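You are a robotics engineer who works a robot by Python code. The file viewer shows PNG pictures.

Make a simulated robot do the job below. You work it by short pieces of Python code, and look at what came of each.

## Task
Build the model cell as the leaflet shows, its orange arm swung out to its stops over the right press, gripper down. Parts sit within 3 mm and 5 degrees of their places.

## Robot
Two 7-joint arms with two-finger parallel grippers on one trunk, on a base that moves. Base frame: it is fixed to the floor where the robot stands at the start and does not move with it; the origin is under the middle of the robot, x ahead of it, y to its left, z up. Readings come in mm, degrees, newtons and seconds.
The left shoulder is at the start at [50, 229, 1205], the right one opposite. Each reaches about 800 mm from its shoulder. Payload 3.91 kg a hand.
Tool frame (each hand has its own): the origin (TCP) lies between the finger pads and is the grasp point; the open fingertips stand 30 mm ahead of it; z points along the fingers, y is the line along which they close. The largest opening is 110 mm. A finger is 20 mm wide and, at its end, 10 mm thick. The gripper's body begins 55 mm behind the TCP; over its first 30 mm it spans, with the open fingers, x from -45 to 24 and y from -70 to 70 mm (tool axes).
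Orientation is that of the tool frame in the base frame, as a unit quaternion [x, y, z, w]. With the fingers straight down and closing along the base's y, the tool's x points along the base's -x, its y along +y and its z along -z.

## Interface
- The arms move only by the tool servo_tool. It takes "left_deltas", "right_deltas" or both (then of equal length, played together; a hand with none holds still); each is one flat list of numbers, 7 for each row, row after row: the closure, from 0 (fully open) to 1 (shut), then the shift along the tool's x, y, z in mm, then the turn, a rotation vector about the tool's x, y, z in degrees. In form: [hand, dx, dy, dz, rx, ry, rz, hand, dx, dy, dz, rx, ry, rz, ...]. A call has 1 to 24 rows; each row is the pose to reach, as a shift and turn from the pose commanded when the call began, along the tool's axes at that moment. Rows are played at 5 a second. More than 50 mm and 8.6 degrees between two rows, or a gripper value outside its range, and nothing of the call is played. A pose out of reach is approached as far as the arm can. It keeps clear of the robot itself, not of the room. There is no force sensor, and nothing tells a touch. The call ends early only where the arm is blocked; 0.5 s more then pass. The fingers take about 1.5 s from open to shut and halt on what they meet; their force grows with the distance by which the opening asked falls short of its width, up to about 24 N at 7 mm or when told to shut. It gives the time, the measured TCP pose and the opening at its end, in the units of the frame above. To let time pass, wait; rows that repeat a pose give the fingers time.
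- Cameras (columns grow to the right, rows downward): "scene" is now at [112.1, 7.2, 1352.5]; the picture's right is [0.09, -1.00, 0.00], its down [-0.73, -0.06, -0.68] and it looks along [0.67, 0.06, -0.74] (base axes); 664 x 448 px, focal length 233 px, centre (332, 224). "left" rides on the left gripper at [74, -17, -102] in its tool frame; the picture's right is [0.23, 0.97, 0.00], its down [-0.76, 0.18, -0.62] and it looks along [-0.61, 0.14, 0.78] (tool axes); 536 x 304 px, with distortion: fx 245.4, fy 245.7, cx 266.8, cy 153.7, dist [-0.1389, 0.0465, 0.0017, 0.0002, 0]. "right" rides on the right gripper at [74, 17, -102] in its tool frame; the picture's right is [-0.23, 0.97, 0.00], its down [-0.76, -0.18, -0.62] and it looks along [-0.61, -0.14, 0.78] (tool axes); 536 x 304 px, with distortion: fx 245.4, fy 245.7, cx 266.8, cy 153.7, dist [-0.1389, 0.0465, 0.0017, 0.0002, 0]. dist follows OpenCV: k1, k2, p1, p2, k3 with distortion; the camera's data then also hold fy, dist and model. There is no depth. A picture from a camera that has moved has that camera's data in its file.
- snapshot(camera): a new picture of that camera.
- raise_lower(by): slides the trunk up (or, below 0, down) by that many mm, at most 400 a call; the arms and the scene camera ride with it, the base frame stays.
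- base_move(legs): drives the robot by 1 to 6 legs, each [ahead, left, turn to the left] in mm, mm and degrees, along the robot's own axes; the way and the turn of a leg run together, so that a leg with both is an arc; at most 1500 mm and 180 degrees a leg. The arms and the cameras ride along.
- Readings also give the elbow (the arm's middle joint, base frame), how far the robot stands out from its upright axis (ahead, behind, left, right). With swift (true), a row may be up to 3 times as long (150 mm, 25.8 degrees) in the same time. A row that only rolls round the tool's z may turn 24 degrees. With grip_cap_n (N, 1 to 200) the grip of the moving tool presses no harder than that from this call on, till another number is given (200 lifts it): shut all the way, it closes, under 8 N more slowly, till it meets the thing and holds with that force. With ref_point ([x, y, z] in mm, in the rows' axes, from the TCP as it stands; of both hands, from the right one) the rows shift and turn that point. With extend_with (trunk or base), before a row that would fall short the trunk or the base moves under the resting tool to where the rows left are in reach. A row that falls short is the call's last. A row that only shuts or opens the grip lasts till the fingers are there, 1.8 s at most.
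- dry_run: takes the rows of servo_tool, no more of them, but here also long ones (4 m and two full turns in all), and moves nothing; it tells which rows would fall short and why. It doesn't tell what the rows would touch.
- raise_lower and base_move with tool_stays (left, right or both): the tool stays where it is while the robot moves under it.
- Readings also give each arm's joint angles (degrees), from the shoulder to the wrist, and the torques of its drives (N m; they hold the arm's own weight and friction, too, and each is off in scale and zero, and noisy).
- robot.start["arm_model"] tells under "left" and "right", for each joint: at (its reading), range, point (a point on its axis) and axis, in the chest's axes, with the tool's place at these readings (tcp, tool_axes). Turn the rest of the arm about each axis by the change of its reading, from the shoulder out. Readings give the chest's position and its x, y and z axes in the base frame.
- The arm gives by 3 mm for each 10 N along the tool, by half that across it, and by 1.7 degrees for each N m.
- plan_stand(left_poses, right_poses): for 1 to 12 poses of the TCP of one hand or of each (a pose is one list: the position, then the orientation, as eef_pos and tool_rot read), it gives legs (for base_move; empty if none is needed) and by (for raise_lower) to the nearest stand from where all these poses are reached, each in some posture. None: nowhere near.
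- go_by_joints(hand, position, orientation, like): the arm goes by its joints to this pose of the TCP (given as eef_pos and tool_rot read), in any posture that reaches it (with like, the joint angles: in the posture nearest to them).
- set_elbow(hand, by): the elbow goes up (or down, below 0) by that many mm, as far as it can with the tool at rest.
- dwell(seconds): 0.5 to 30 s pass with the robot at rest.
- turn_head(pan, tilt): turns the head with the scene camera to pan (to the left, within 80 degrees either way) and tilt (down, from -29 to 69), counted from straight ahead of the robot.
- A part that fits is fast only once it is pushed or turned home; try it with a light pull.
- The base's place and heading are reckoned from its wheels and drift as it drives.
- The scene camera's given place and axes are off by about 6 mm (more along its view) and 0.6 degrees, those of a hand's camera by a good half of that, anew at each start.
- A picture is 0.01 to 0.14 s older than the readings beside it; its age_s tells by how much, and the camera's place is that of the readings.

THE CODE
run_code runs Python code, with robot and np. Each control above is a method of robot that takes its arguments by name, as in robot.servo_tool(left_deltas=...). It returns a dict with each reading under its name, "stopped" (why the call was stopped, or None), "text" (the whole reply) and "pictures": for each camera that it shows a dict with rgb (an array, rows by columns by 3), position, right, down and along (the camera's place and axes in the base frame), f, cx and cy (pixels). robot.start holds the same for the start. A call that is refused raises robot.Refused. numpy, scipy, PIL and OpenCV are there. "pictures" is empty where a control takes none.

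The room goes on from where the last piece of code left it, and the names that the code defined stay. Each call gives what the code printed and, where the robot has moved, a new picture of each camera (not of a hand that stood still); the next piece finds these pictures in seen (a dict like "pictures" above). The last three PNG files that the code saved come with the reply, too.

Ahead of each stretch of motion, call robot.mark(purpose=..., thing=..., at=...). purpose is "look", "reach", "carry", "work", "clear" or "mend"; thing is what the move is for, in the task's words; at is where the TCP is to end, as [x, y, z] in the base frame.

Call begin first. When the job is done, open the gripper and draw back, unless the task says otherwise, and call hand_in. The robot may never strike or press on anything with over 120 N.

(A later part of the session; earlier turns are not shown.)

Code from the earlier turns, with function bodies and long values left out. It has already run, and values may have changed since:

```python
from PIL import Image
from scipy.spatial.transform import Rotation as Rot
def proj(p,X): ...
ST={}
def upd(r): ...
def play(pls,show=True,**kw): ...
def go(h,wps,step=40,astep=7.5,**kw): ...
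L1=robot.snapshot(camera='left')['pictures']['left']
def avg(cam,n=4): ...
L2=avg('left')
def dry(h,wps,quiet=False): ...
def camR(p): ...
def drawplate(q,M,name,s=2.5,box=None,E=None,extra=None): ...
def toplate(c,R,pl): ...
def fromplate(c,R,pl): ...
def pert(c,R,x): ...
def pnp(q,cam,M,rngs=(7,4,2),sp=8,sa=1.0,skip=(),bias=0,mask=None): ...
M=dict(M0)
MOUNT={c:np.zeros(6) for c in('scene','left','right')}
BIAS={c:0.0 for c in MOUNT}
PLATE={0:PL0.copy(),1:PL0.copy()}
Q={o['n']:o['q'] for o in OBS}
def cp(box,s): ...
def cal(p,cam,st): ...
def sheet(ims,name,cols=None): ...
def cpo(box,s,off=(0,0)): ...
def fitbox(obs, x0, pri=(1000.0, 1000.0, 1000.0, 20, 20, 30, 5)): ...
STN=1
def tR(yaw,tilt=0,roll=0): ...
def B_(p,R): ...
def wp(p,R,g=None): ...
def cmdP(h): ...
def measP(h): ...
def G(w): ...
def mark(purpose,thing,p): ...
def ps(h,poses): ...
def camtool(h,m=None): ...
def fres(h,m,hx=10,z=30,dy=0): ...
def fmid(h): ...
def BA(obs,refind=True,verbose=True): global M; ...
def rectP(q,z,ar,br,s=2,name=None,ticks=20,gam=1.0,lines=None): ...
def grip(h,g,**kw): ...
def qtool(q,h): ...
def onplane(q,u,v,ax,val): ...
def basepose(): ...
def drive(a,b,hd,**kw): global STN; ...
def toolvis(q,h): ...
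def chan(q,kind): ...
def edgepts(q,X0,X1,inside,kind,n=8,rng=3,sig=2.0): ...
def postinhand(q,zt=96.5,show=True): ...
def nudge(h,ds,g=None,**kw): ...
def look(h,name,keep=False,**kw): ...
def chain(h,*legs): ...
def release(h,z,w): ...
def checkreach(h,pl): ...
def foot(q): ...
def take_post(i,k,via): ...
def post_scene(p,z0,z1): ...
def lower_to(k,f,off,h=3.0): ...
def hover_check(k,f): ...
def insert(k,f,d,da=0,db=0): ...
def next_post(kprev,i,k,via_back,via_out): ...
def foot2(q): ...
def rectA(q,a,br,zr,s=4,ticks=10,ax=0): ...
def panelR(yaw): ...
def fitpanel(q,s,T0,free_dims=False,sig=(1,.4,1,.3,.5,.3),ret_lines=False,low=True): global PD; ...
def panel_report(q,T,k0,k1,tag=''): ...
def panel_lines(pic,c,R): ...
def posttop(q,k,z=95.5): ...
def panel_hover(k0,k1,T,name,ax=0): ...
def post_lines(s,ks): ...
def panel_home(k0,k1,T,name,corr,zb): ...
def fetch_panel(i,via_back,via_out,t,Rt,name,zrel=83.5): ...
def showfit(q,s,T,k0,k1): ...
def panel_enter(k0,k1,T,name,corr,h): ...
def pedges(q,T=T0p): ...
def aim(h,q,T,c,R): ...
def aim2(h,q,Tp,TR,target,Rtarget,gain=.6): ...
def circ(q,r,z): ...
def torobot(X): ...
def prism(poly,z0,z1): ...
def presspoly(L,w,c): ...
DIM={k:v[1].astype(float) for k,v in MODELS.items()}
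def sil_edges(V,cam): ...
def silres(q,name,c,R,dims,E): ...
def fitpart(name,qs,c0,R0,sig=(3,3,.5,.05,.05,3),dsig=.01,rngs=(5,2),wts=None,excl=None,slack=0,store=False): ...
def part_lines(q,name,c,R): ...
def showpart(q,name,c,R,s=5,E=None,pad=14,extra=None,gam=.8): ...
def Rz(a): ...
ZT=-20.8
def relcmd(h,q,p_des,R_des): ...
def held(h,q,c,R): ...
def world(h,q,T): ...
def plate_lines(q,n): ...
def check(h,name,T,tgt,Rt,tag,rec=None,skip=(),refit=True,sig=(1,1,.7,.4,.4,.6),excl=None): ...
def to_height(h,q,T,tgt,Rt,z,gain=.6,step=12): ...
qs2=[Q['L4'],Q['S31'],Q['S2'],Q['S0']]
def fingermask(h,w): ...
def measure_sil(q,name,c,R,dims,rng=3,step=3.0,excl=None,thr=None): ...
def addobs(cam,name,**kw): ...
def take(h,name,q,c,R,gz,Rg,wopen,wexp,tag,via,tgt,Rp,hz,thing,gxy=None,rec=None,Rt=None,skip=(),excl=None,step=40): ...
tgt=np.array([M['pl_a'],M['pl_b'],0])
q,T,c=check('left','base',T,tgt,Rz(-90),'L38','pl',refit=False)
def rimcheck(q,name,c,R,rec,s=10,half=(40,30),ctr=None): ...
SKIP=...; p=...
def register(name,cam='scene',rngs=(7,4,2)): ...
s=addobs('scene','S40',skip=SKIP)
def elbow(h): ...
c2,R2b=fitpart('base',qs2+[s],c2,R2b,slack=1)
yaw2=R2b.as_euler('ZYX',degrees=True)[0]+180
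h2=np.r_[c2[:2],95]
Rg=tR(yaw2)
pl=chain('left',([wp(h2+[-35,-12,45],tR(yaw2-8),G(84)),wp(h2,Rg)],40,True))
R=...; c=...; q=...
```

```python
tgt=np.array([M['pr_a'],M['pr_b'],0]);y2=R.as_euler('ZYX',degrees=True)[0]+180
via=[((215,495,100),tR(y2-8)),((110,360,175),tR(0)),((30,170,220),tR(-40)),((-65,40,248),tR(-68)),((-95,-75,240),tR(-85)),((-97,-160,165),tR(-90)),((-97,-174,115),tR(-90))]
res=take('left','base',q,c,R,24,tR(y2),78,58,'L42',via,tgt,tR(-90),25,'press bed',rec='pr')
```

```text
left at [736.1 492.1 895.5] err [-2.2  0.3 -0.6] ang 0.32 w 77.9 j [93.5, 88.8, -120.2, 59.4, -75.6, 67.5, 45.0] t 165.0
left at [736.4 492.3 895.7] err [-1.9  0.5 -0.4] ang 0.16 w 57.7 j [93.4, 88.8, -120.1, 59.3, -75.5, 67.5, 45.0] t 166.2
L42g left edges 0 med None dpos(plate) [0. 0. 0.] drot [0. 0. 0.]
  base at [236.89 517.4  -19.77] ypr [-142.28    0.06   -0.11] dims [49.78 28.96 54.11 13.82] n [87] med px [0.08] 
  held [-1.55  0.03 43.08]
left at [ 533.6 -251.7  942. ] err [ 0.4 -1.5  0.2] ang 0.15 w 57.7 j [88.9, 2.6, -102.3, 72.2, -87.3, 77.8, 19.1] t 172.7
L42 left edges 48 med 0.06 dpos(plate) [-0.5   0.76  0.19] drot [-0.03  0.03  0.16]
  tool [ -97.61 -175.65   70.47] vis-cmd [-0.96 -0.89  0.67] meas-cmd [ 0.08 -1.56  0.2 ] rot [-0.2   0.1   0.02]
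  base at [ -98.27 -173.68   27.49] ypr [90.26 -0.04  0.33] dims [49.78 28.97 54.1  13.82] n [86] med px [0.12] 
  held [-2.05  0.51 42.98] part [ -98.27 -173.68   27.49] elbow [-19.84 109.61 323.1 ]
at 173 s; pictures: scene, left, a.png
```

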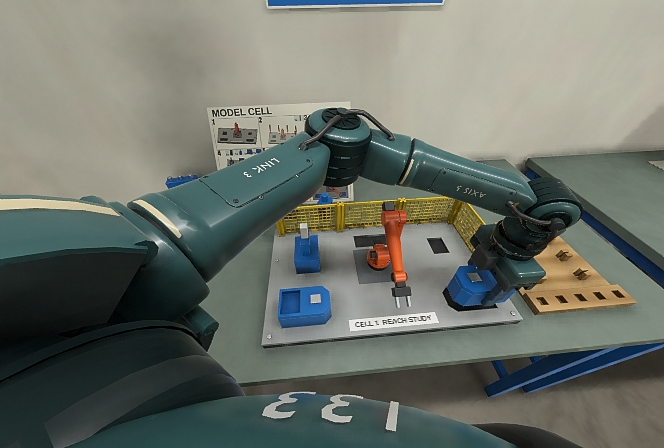

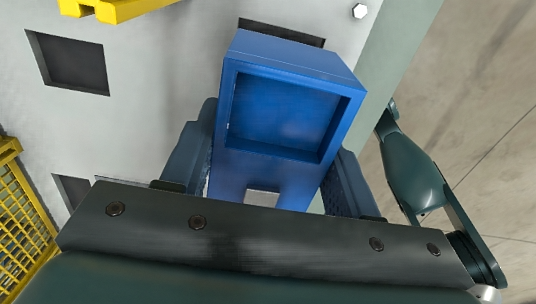

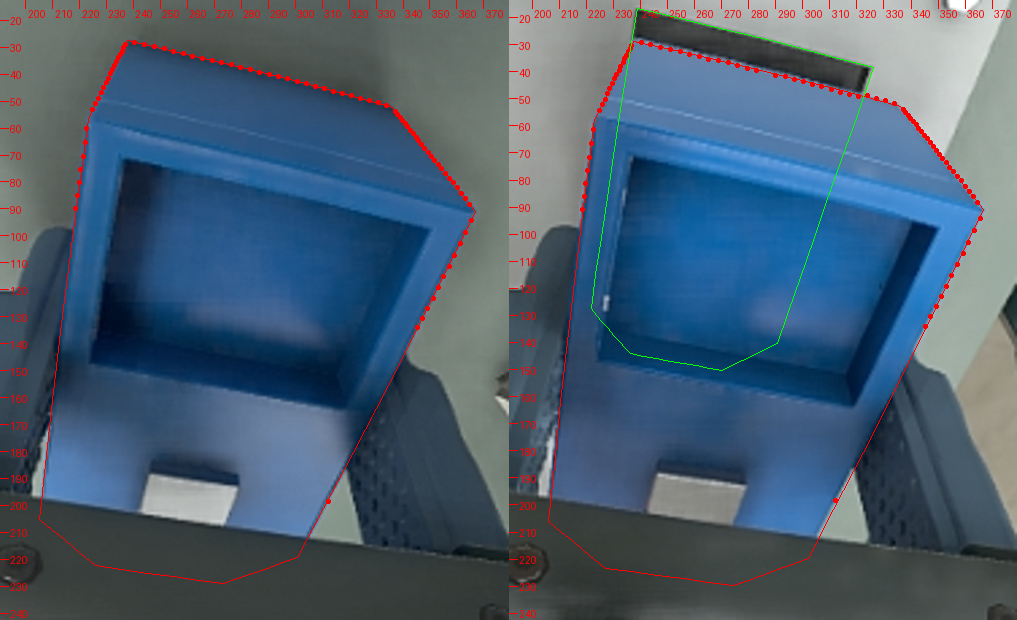

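```python
q,T=res
def Tgrasp(h,name,tag,T,excl=None):
    c,R=fitpart(name,[Q[tag]],*world(h,Q[tag],T),sig=(1.5,1.5,1,.3,.3,.6),excl=excl);return held(h,Q[tag],c,R)
T=Tgrasp('left','base','L42g',T)
to_height('left',q,T,tgt,Rz(90),2.5)
q,T,c=check('left','base',T,tgt,Rz(90),'L43','pr',refit=False)
c,R=world('left',q,T);rimcheck(q,'base',c,R,'pr',20,(35,10),c+[0,-46,0]).rotate(90,expand=True).save('b.png')
```

```text
base at [236.89 517.39 -19.76] ypr [-142.28    0.03   -0.1 ] dims [49.78 28.96 54.11 13.82] n [87] med px [0.07] 
left at [ 534.2 -250.5  917.4] err [-0.2  0.2  0.5] ang 0.32 w 57.7 j [86.4, 2.0, -103.7, 70.5, -88.8, 75.7, 18.4] t 173.8
L43 left edges 34 med 0.05 dpos(plate) [-0.35  0.32  1.19] drot [-0.02  0.06  0.11]
  tool [ -95.86 -175.47   46.13] vis-cmd [-0.27 -0.02  1.23] meas-cmd [-0.16  0.21  0.5 ] rot [-0.36  0.2   0.11]
  part-target [0.58 0.79 3.05] rot [-0.15  0.21  0.24] elbow [-22.04 105.95 309.3 ] tq [19.28, -0.6, 5.3, 1.06, -0.03, -0.16, -0.05]
Stmp scene edges 269 med 0.12 dpos(plate) [0.61 0.12 0.28] drot [-0.1   0.01 -0.05]
at 174 s; pictures: scene, left, a.png, b.png
```

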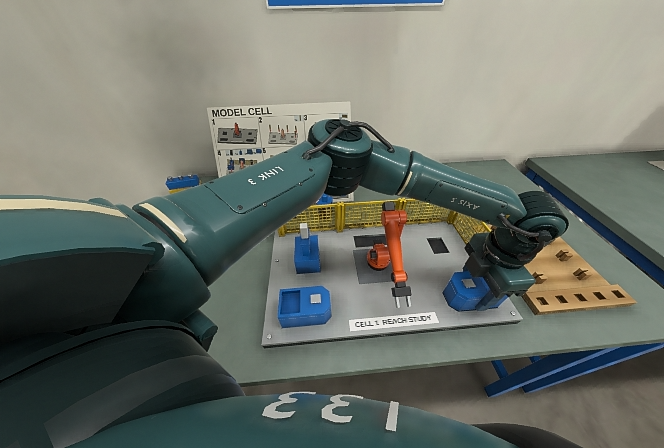

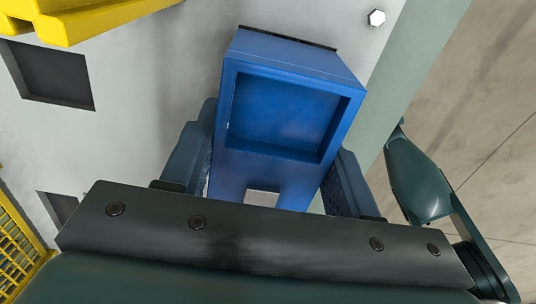

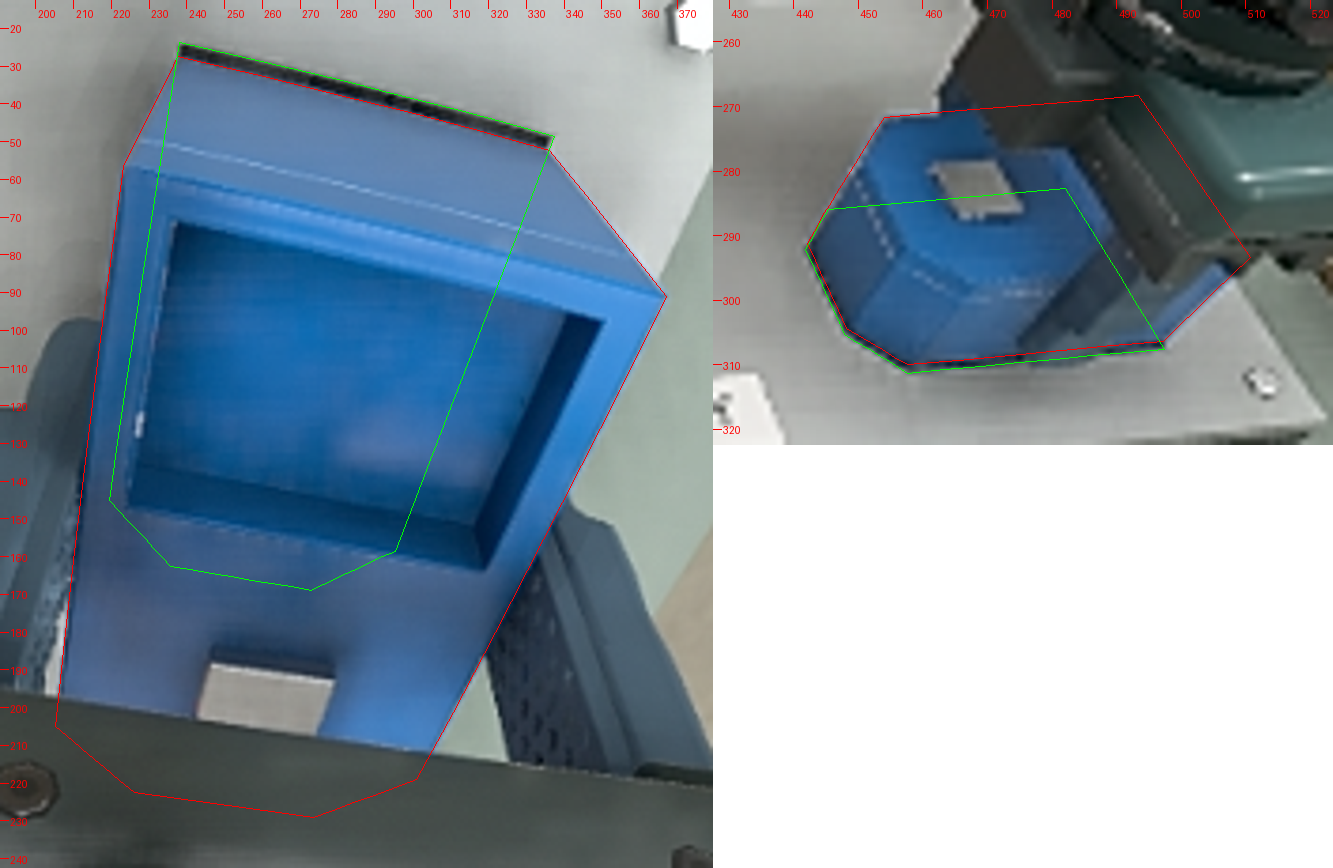

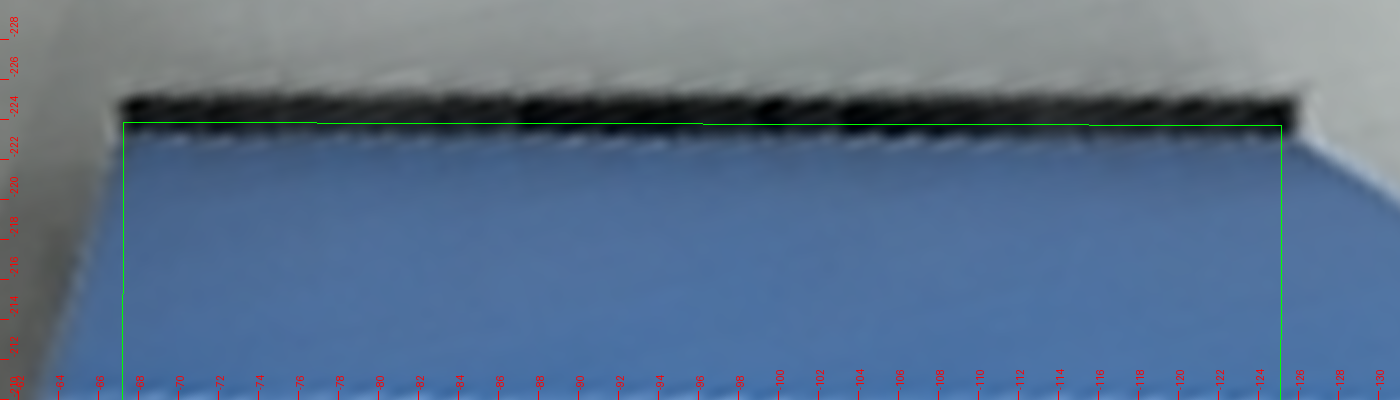

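```python
nudge('left',[(-.45,-.7,-1.2),(-.45,-.7,-4.5),(-.45,-.7,-8),(-.45,-.7,-11.3)])
q,_,c=check('left','base',T,tgt,Rz(90),'L44','pr',skip=('pr',),refit=False)
qs=[Q['L1'] if False else Q['S31'],Q['S2'],Q['S0'],Q['S40']]
Q['L1']=cal(L1,'left',0);Q['L2']=cal(L2,'left',1)
qs=[Q['L1'],Q['L2'],Q['S31'],Q['S2'],Q['S0']]
cS,RSh=fitpart('sh',qs,(352,563,ZT),Rz(99.5),dsig=np.array([.3,.3,.01,2,.01,3]),slack=1,store=True,rngs=(5,3,2),excl=lambda X,Xw:40<X[2]<56)
sheet([showpart(q_,'sh',cS,RSh,4,E) for q_,E in zip(qs[:4],fitpart.Es)],'b.png',2)
```

```text
left at [ 534.  -252.8  909.2] err [-0.1 -1.4  3.6] ang 0.17 w 57.7 j [85.5, 1.3, -104.1, 69.4, -89.3, 75.2, 18.2] t 174.8
L44 left edges 24 med 0.04 dpos(plate) [-0.66  0.63 -0.18] drot [0.05 0.05 0.04]
  tool [ -96.89 -177.13   36.94] vis-cmd [-0.84 -0.97  3.34] meas-cmd [-0.33 -1.32  3.6 ] rot [-0.07  0.19 -0.  ]
  part-target [-0.23 -0.85 -6.14] rot [-0.05  0.19 -0.05] elbow [-25.81 104.81 304.  ] tq [15.41, -1.02, 4.29, 0.65, 0.08, -0.15, -0.12]
Stmp scene edges 266 med 0.12 dpos(plate) [ 1.11 -0.07 -0.2 ] drot [-0.12  0.01 -0.06]
  sh at [352.34 564.78 -20.73] ypr [100.06   0.01  -0.  ] dims [44.5  19.98 44.   12.72 52.   78.16] n [70, 48, 34, 33, 24] med px [0.1, 0.11, 0.1, 0.09, 0.14] ('slide', array([-0.1, -0.6,  0.9,  0.2, -0.8, -0.1,  0.1,  0.5, -0.3,  0. ,  0.5, -0. , -0.3,  0.6, -0.2]))
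at 175 s; pictures: scene, left, a.png, b.png
```

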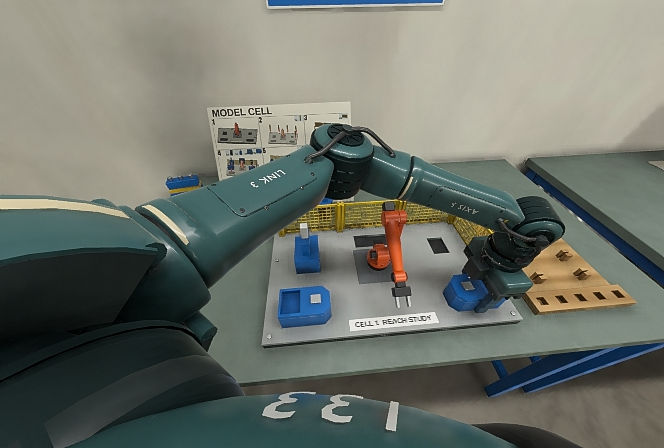

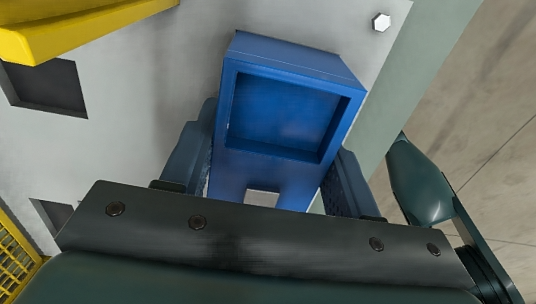

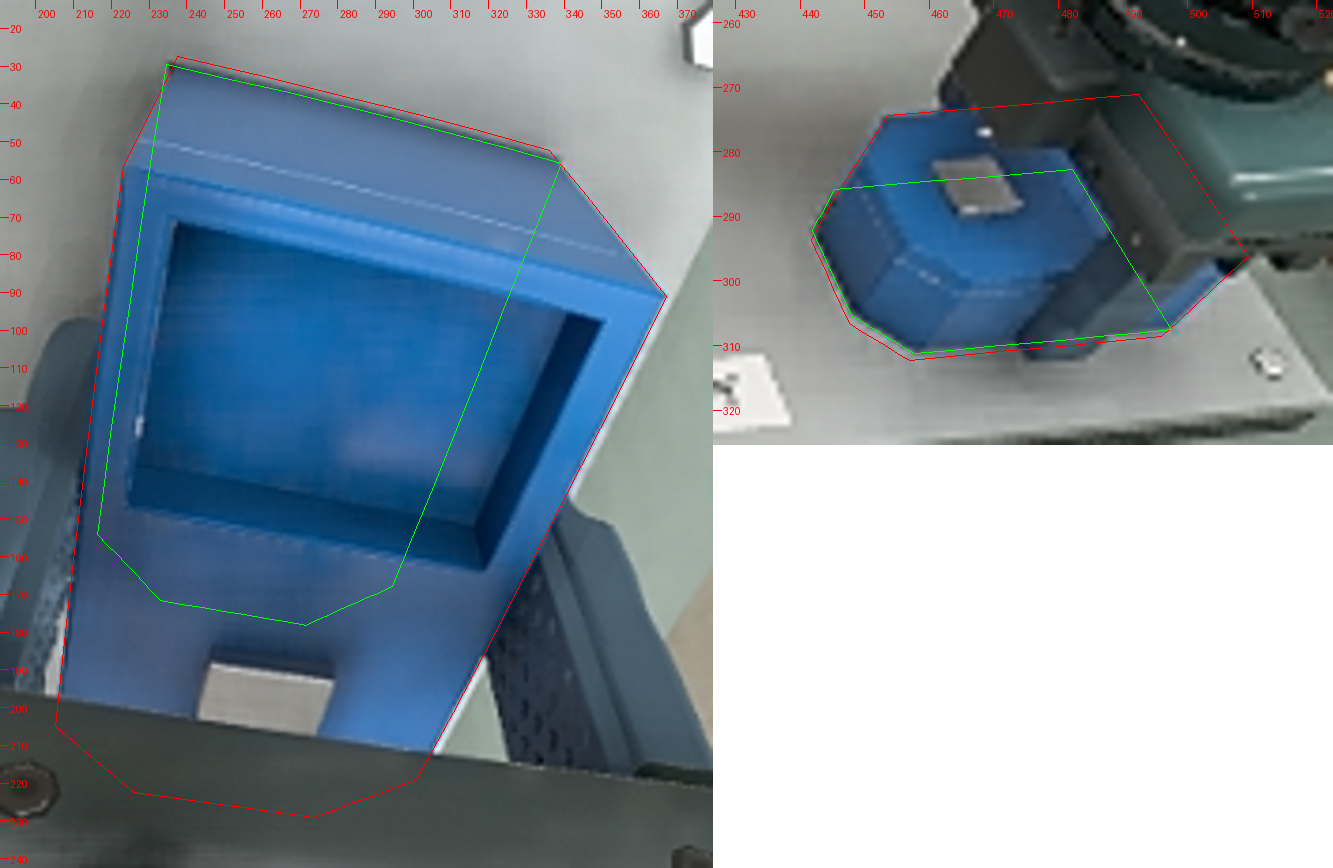

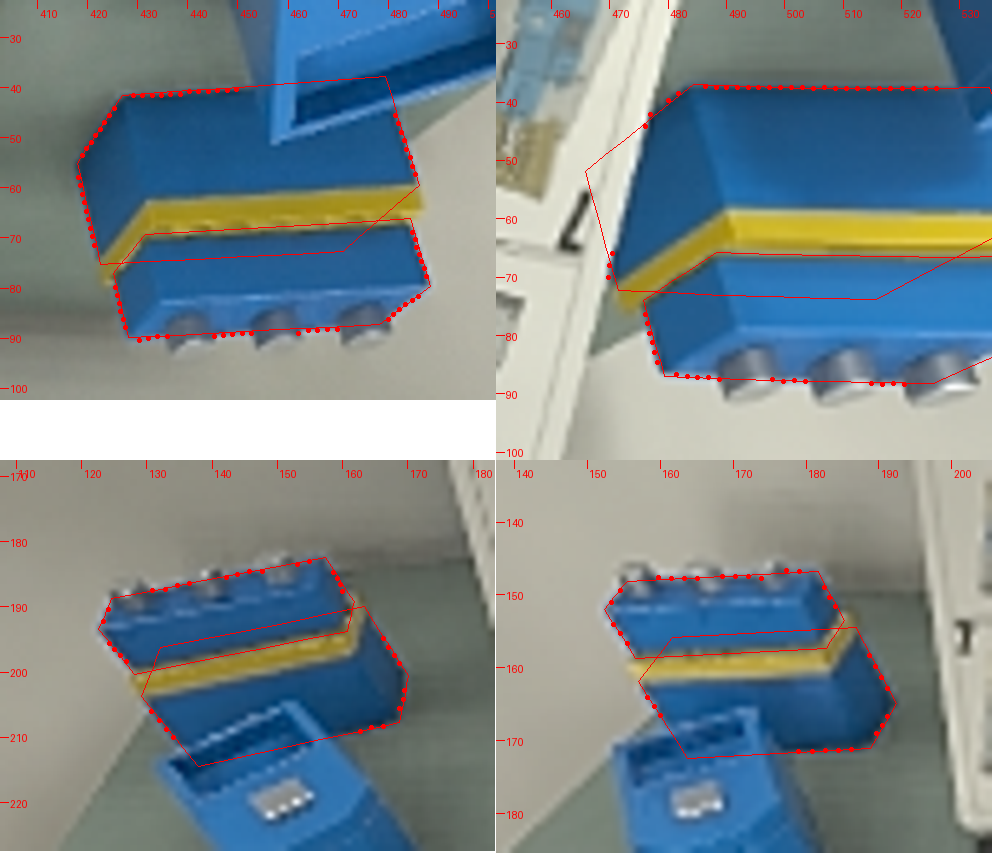

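```python
import inspect
print(cmdP('left'))
print(measP('left'))
print(SKIP, DIM)
```

```text
(array([ -96.04, -176.15,   33.6 ]), Rotation.from_matrix(array([[ 0., -1.,  0.],
                            [-1., -0.,  0.],
                            [-0., -0., -1.]])))
(array([ -96.37, -177.47,   37.2 ]), Rotation.from_matrix(array([[ 0., -1.,  0.],
                            [-1., -0., -0.],
                            [ 0., -0., -1.]])))
('s0', 's1', 's2', 's3', 's4', 'big', 'pl') {'big': array([37.89, 27.93, 53.92]), 'base': array([49.78, 28.96, 54.1 , 13.82]), 'sh': array([44.5 , 19.98, 44.  , 12.72, 52.  , 78.16]), 'cab': array([25.7, 19.8, 74. ]), 'head': array([23.5, 17. , 10. , 45. , 55. ])}
at 175 s; pictures: none, as the robot has not moved
```

```python
s=addobs('scene','S45',skip=SKIP+('pr',),keep=False)
up_=Image.fromarray(s['rgb']).resize((1328,896),Image.BICUBIC);up_.save('a.png')
cC=np.array([181,323,ZT]);RC=Rz(128)
ims=[]
for n in Q:
    q=Q[n]
    if 'rgb' not in q: continue
    for nm,c in(('cab',cC),('h1',np.array([233,226,ZT])),('h2',np.array([225,115,ZT]))):
        try:
            u=proj(q,c+[0,0,35])[0];d=(c-q['position']);H,W_=q['rgb'].shape[:2]
            if d@q['along']>.6*np.linalg.norm(d) and 20<u[0]<W_-20 and 20<u[1]<H-20 and np.linalg.norm(d)<420: print(n,nm,u.round(),np.linalg.norm(d).round(),q['position'].round())
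        except Exception as e: pass
```

```text
S45 scene edges 267 med 0.12 dpos(plate) [ 1.11 -0.09 -0.2 ] drot [-0.12  0.01 -0.06]
R8 h2 [378.  92.] 313.0 [139. 244. 250.]
R9 h1 [392.  73.] 253.0 [151. 315. 202.]
R9 h2 [376. 173.] 308.0 [151. 315. 202.]
R10 h1 [391.  72.] 251.0 [152. 313. 200.]
R10 h2 [376. 173.] 305.0 [152. 313. 200.]
R11 h1 [394.  76.] 245.0 [152. 313. 193.]
R11 h2 [378. 178.] 301.0 [152. 313. 193.]
R12 h1 [402.  81.] 235.0 [152. 313. 182.]
R12 h2 [382. 186.] 292.0 [152. 313. 182.]
R13 h1 [402.  81.] 235.0 [152. 313. 182.]
R13 h2 [383. 186.] 292.0 [152. 313. 182.]
R14 h1 [402.  81.] 235.0 [152. 313. 182.]
R14 h2 [383. 186.] 292.0 [152. 313. 182.]
R15 h1 [400.  80.] 237.0 [152. 313. 184.]
R15 h2 [382. 184.] 294.0 [152. 313. 184.]
R16 h1 [402.  81.] 234.0 [152. 312. 181.]
R16 h2 [383. 186.] 292.0 [152. 312. 181.]
Rp0 h1 [388.  31.] 354.0 [115. 223. 312.]
Rp0 h2 [388. 126.] 367.0 [115. 223. 312.]
Rp0h h1 [359.  35.] 328.0 [152. 220. 297.]
Rp0h h2 [362. 134.] 343.0 [152. 220. 297.]
Rp0i h1 [362.  35.] 314.0 [153. 221. 283.]
Rp0i h2 [365. 138.] 330.0 [153. 221. 283.]
Rp0j h1 [395.  25.] 238.0 [152. 222. 203.]
Rp0j h2 [392. 167.] 258.0 [152. 222. 203.]
L33 cab [119. 179.] 352.0 [ 55.  93. 213.]
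L33 h1 [51. 98.] 323.0 [ 55.  93. 213.]
L34 cab [113. 193.] 338.0 [ 56.  93. 193.]
L34 h1 [ 38. 109.] 308.0 [ 56.  93. 193.]
L35 cab [110. 198.] 333.0 [ 56.  93. 185.]
L35 h1 [ 31. 114.] 302.0 [ 56.  93. 185.]
L41 cab [329. 226.] 352.0 [286. 579. 196.]
L41 h1 [393. 242.] 418.0 [286. 579. 196.]
L42g cab [341. 283.] 315.0 [288. 581. 125.]
at 175 s; pictures: a.png
```

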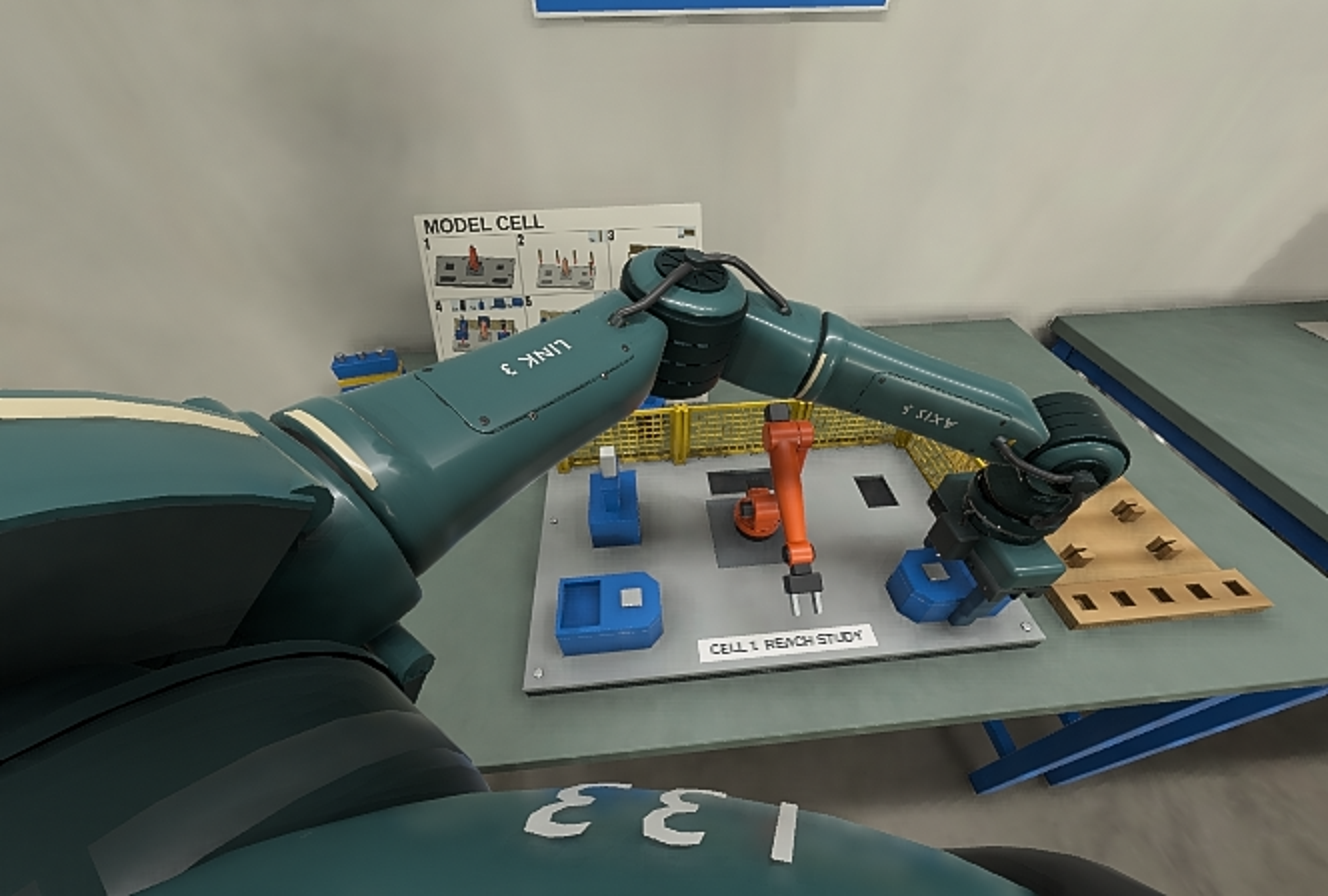

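```python
qs=[Q[n] for n in('L33','L41','L42g','S31','S40')]
ims=[showpart(q,'cab',cC,RC,4) for q in qs];sheet(ims,'a.png',3)
```

```text
at 175 s; pictures: a.png
```

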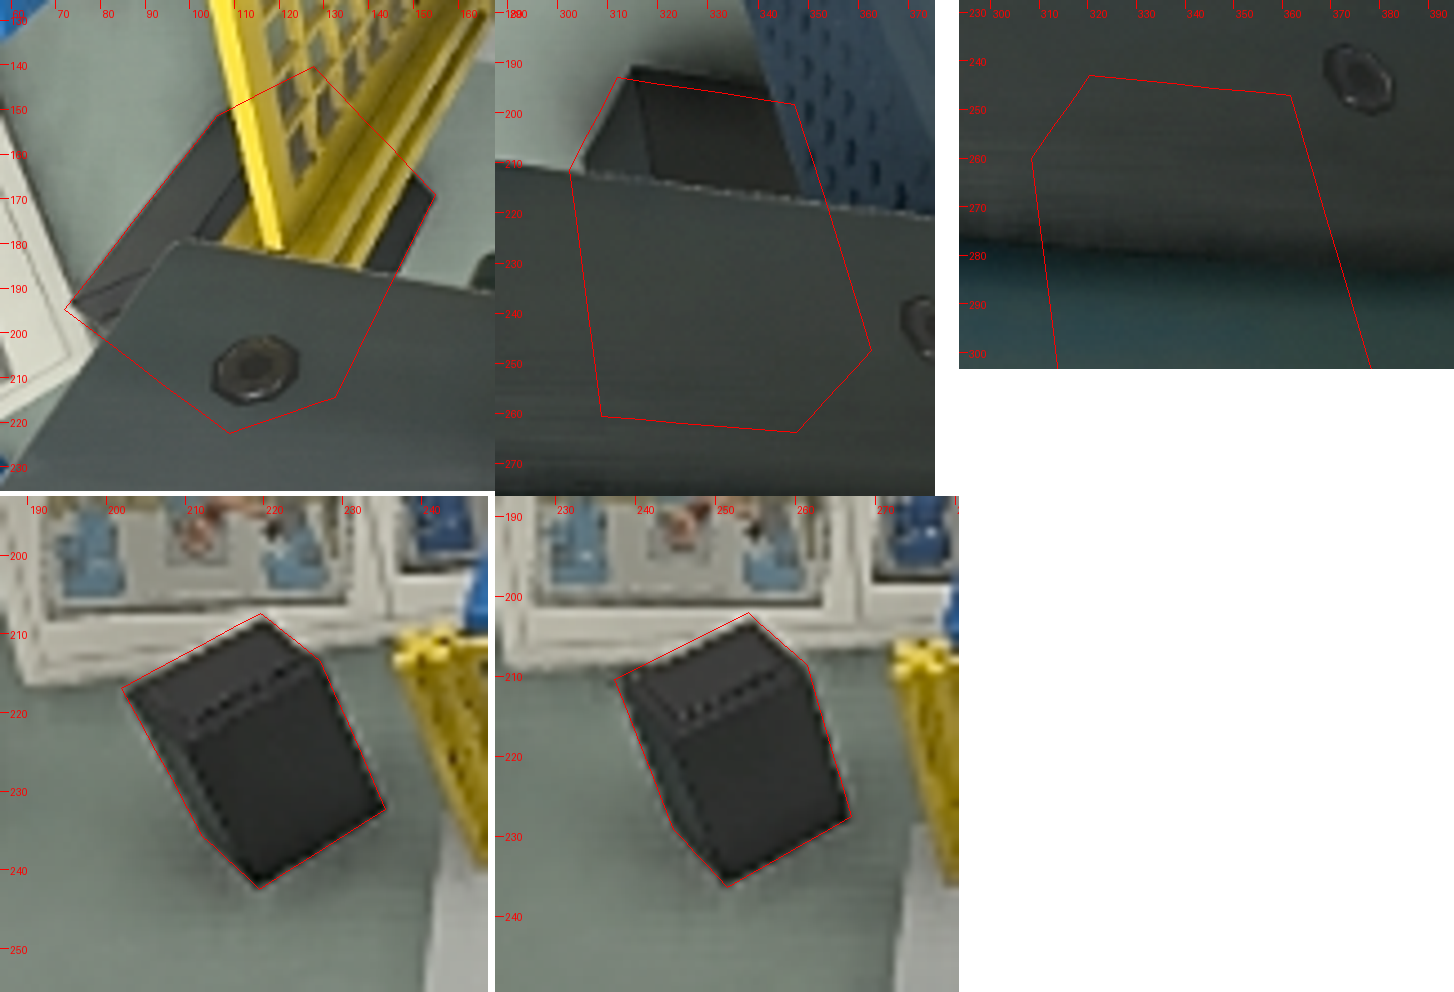

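```python
c1,R1=fitpart('cab',[Q['S31'],Q['S40'],Q['L33'],Q['L41']],cC,RC,sig=(4,4,.3,.05,.05,4),dsig=1.0,rngs=(3,1.5),slack=1.0)
h='left'
p0,R0=cmdP(h)
Rg=tR(R1.as_euler('ZYX',degrees=True)[0]-180)
hov=np.r_[c1[:2],125]
pl=chain(h,([wp(p0+[0,0,70],R0,G(80))],20,False),([wp([-85,-150,200],R0),wp([-40,-60,270],tR(-80)),wp([60,110,275],tR(-68)),wp([150,270,215],Rg),wp(hov,Rg)],45,True))
print(len(pl),checkreach(h,pl))
print(dry(h,[wp([51.5,-169.9,200],tR(0)),wp([51.5,-169.9,120],tR(0)),wp([51.5,-169.9,48],tR(0))]))
```

```text
  cab at [180.64 322.29 -20.72] ypr [126.48   0.01  -0.  ] dims [25.81 19.68 72.91] n [37, 37, 40, 3] med px [0.06, 0.06, 0.03, 0.05] ('slide', array([-0.1,  0.3, -0.1, -0.1,  0.4, -0.4, -0.4,  0.1,  0.7,  0.7, -0.9,  0.6]))
22 True
every row is in reach
True
at 175 s; pictures: scene
```

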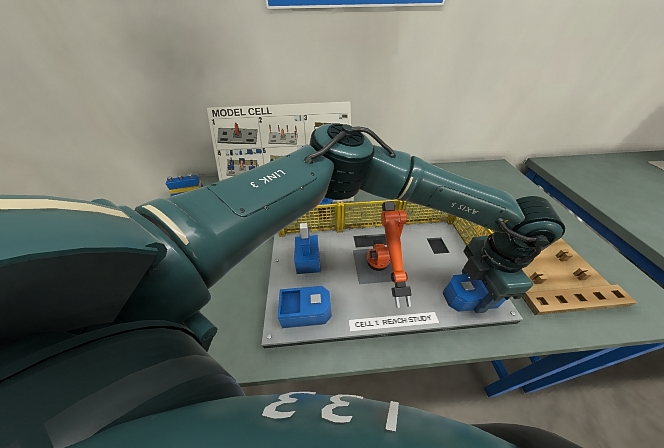

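```python
DIM['cab']=np.array([25.8,19.7,72.9]);cC,RC=c1,R1
mark('clear','right press bed',p0+[0,0,70])
release('left',37.5,80);SKIP=SKIP+('pr',)
p0,R0=cmdP(h)
pl1=chain(h,([wp(p0+[0,0,25],R0)],12,False),([wp(p0+[0,0,66],R0)],22,False))
play({h:pl1},show=False)
mark('reach','black cabinet',hov)
go(h,[wp([-85,-150,200],R0),wp([-40,-60,270],tR(-80)),wp([60,110,275],tR(-68),G(72)),wp([150,270,215],Rg),wp(hov,Rg)],45)
q,p,R_=look(h,'L46',skip=SKIP,keep=False)
s=addobs('scene','S46',skip=SKIP,keep=False)
c,R=fitpart('cab',[q],cC,RC,sig=(3,3,.5,.05,.05,3))
sheet([showpart(q,'cab',c,R,5,fitpart.Es[0]),showpart(s,'cab',cC,RC,5)],'a.png')
```

```text
left at [715.9 288.2 997. ] err [ 0.1 -0.7 -0. ] ang 0.31 w 72.4 j [96.0, 88.2, -99.2, 96.2, -89.9, 86.7, -6.2] t 181.4
L46 left edges 10 med 0.07 dpos(plate) [-0.11  0.    0.19] drot [-0.01  0.03  0.06]
  tool [180.57 321.46 125.26] vis-cmd [-0.07 -0.83  0.26] meas-cmd [-0.02 -0.72 -0.  ] rot [-0.28  0.08  0.3 ]
S46 scene edges 275 med 0.12 dpos(plate) [ 0.27  0.1  -0.19] drot [-0.03  0.   -0.04]
  cab at [182.8  321.91 -18.63] ypr [126.81  -0.05  -0.01] dims [25.8  19.71 72.9 ] n [96] med px [0.2]
at 181 s; pictures: scene, left, a.png
```

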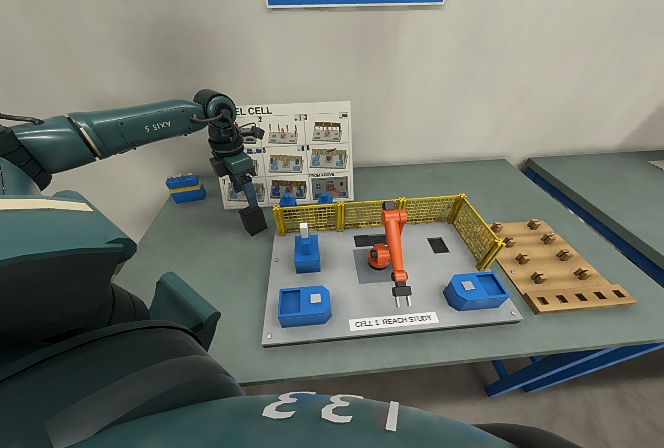

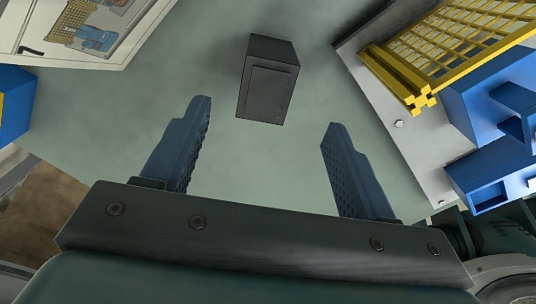

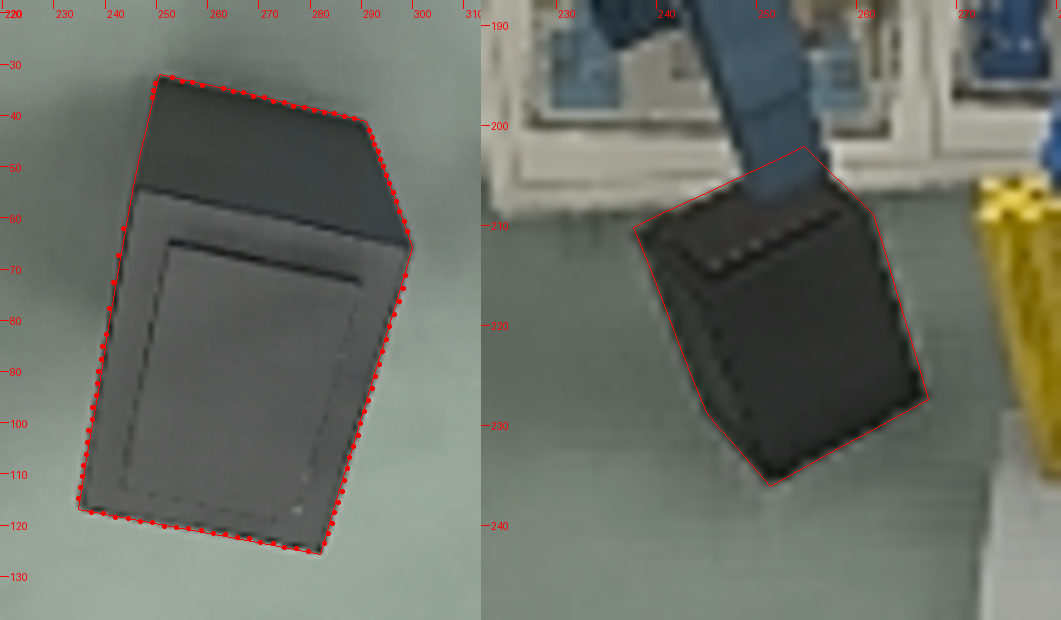

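```python
c,R=fitpart('cab',[q,Q['S40'],Q['S31'],Q['L33']],cC,RC,sig=(4,4,.1,.05,.05,4),dsig=1.5,rngs=(3,1.5),slack=1.0)
c,R=fitpart('cab',[q],cC,RC,sig=(4,4,.1,.05,.05,4),dsig=np.array([.3,.3,2]),rngs=(3,1.5))
```

```text
cab at [181.43 322.78 -20.72] ypr [126.92   0.02  -0.02] dims [25.82 20.06 72.59] n [97, 35, 37, 40] med px [0.1, 0.09, 0.08, 0.03] ('slide', array([ 1.2, -0.6,  1.5, -0.2,  0.1, -0.9, -0.2,  0.2, -0.6, -0.7,  0.4,  0.3]))
  cab at [182.38 322.33 -20.72] ypr [126.93   0.    -0.01] dims [25.83 20.13 73.65] n [98] med px [0.09]
at 181 s; pictures: none, as the robot has not moved
```

```python
DIM['cab']=np.array([25.85,19.95,73.3])
c=np.r_[c[:2],ZT];Rg=tR(126.9-180);tC=np.array([51.5,-169.9,0]);RtC=Rz(180)
via=[([172,312,150],tR(-50)),([130,240,208],tR(-38)),([98,60,208],tR(-18)),([72,-120,185],tR(-3)),([53,-166,135],tR(0))]
out=take(h,'cab',q,c,R,38.5,Rg,66,39.5,'L47',via,tC,tR(0),25,'black cabinet',rec='cab',skip=('cab',),step=42)
```

```text
left at [716.  289.8 911.2] err [-1.4  0.   0.9] ang 0.23 w 66.0 j [85.5, 84.9, -104.9, 92.3, -91.0, 70.7, -6.2] t 182.8
left at [716.1 289.3 911.5] err [-1.3 -0.5  1.2] ang 0.23 w 39.7 j [85.5, 84.9, -104.8, 92.4, -91.1, 70.7, -5.6] t 184.0
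L47g left edges 0 med None dpos(plate) [0. 0. 0.] drot [0. 0. 0.]
  cab at [181.11 322.33 -20.75] ypr [127.05  -0.07  -0.1 ] dims [25.85 19.95 73.3 ] n [34] med px [0.03] 
  held [ 0.35  0.29 59.84]
left at [ 675.3 -219.   955.4] err [-2.7 -0.5 -0.9] ang 0.28 w 39.7 j [85.8, 5.6, -95.5, 48.1, -89.3, 82.9, 82.2] t 188.4
L47 left edges 66 med 0.11 dpos(plate) [-0.93 -0.69  0.58] drot [ 0.28  0.2  -0.04]
  tool [  49.02 -170.98   83.81] vis-cmd [-2.48 -1.08 -0.49] meas-cmd [-2.78  0.04 -0.9 ] rot [ 0.05  0.44 -0.05]
  cab at [  51.45 -169.79   26.87] ypr [179.61   0.34  -0.54] dims [25.85 19.95 73.3 ] n [40] med px [0.08] 
  held [ 1.99 -1.14 56.96] part [  51.45 -169.79   26.87] elbow [-11.9  121.77 310.6 ]
at 188 s; pictures: scene, left, a.png
```

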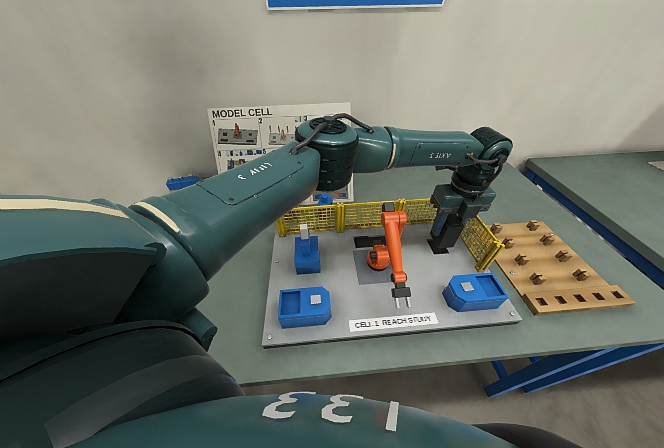

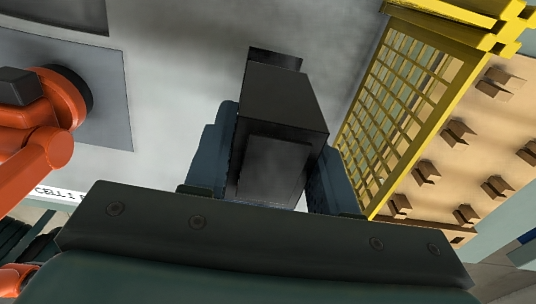

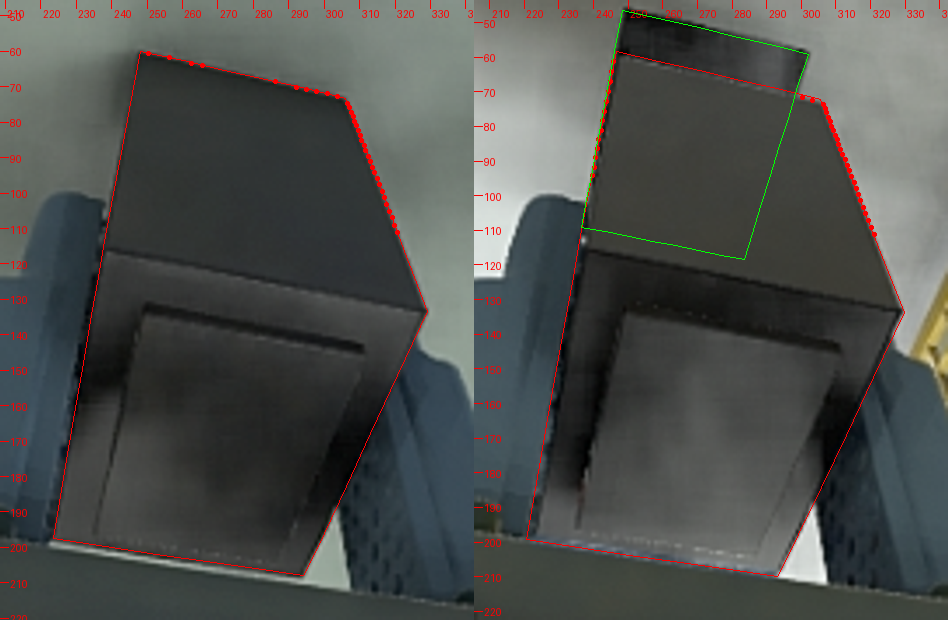

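```python
q,T=out
T=held(h,Q['L47g'],np.array([181.11,322.33,-20.75]),Rot.from_euler('ZYX',[127.05,-.07,-.1],degrees=True));print(T[0])
to_height(h,q,T,tC,RtC,2.5)
q,T,c=check(h,'cab',T,tC,RtC,'L48',rec='cab',skip=('cab',),refit=False)
rimcheck(q,'cab',*world(h,q,T),'cab',12,(22,32),tC+[20,0,0]).save('b.png')
```

```text
[ 0.35  0.29 59.84]
left at [ 678.6 -216.6  934.2] err [-1.   0.1 -0.6] ang 0.2 w 39.7 j [83.7, 5.8, -95.8, 47.1, -89.8, 80.7, 81.1] t 189.2
L48 left edges 65 med 0.12 dpos(plate) [-1.62 -0.3   1.19] drot [0.51 0.07 0.04]
  tool [  51.75 -168.58   63.11] vis-cmd [-1.65 -0.19  0.28] meas-cmd [-1.01  0.3  -0.62] rot [-0.14  0.3  -0.06]
  part-target [0.68 0.7  3.27] rot [0.03 0.   0.07] elbow [-11.67 123.56 299.2 ] tq [21.48, -0.87, 4.02, 0.94, 0.0, -0.05, -0.08]
Stmp scene edges 239 med 0.13 dpos(plate) [ 1.02 -0.08  0.15] drot [-0.14 -0.03 -0.07]
at 189 s; pictures: scene, left, a.png, b.png
```

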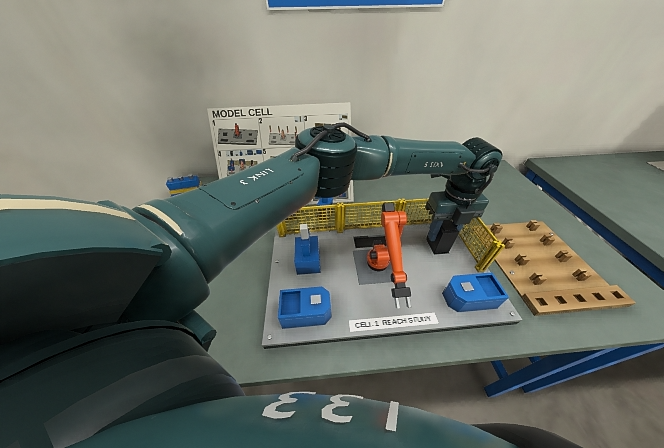

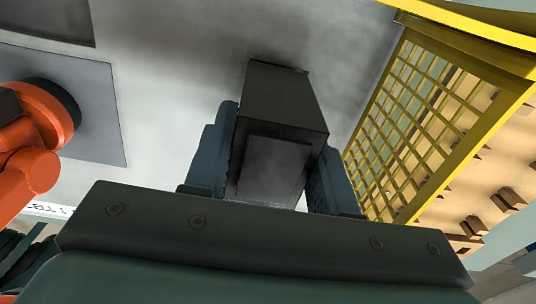

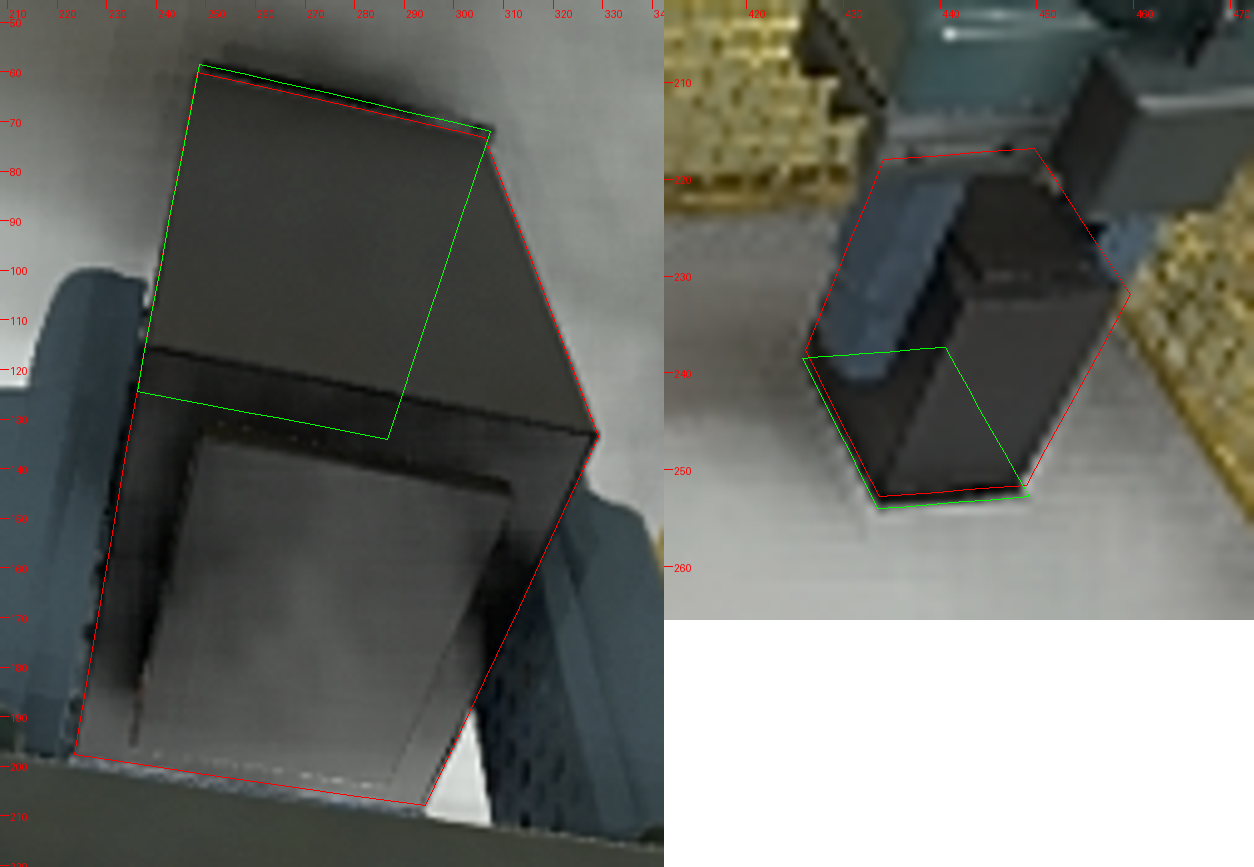

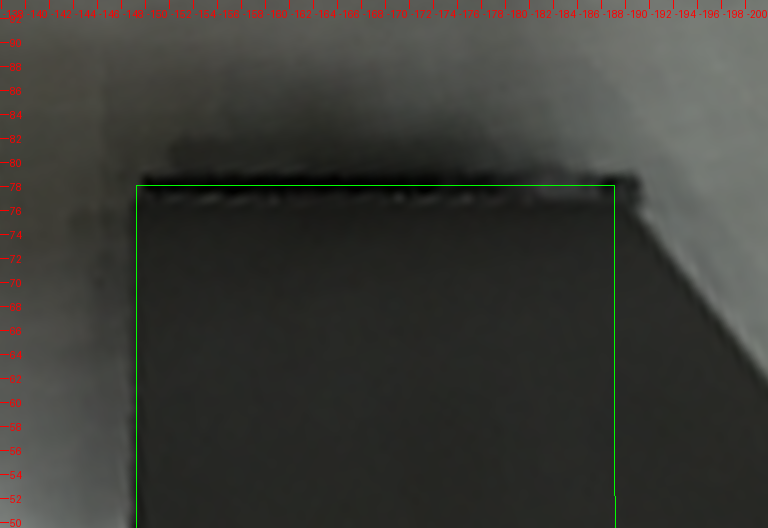

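```python
mark('work','black cabinet',cmdP(h)[0]+[-.3,-1,-12])
nudge(h,[(-.3,-1.0,-1.2),(-.3,-1.0,-4),(-.3,-1.0,-8),(-.3,-1.0,-12)])
q,T,c=check(h,'cab',T,tC,RtC,'L49',rec='cab',skip=('cab',),refit=False)
```

```text
left at [ 678.3 -217.5  924.2] err [-1.2  0.2  1.4] ang 0.2 w 39.7 j [82.6, 4.9, -96.1, 45.5, -90.1, 79.8, 80.5] t 190.2
L49 left edges 56 med 0.13 dpos(plate) [-0.81 -1.05  0.25] drot [ 0.3   0.08 -0.07]
  tool [  51.77 -170.16   51.81] vis-cmd [-1.33 -0.77  0.99] meas-cmd [-1.17  0.47  1.38] rot [-0.12  0.16 -0.12]
  part-target [ 0.55 -0.87 -8.03] rot [ 0.09 -0.13  0.05] elbow [-17.53 119.35 294.7 ] tq [19.19, -0.72, 3.25, 0.87, -0.13, -0.18, -0.02]
Stmp scene edges 243 med 0.13 dpos(plate) [ 0.98 -0.48  0.12] drot [-0.13 -0.03 -0.05]
at 190 s; pictures: scene, left, a.png
```

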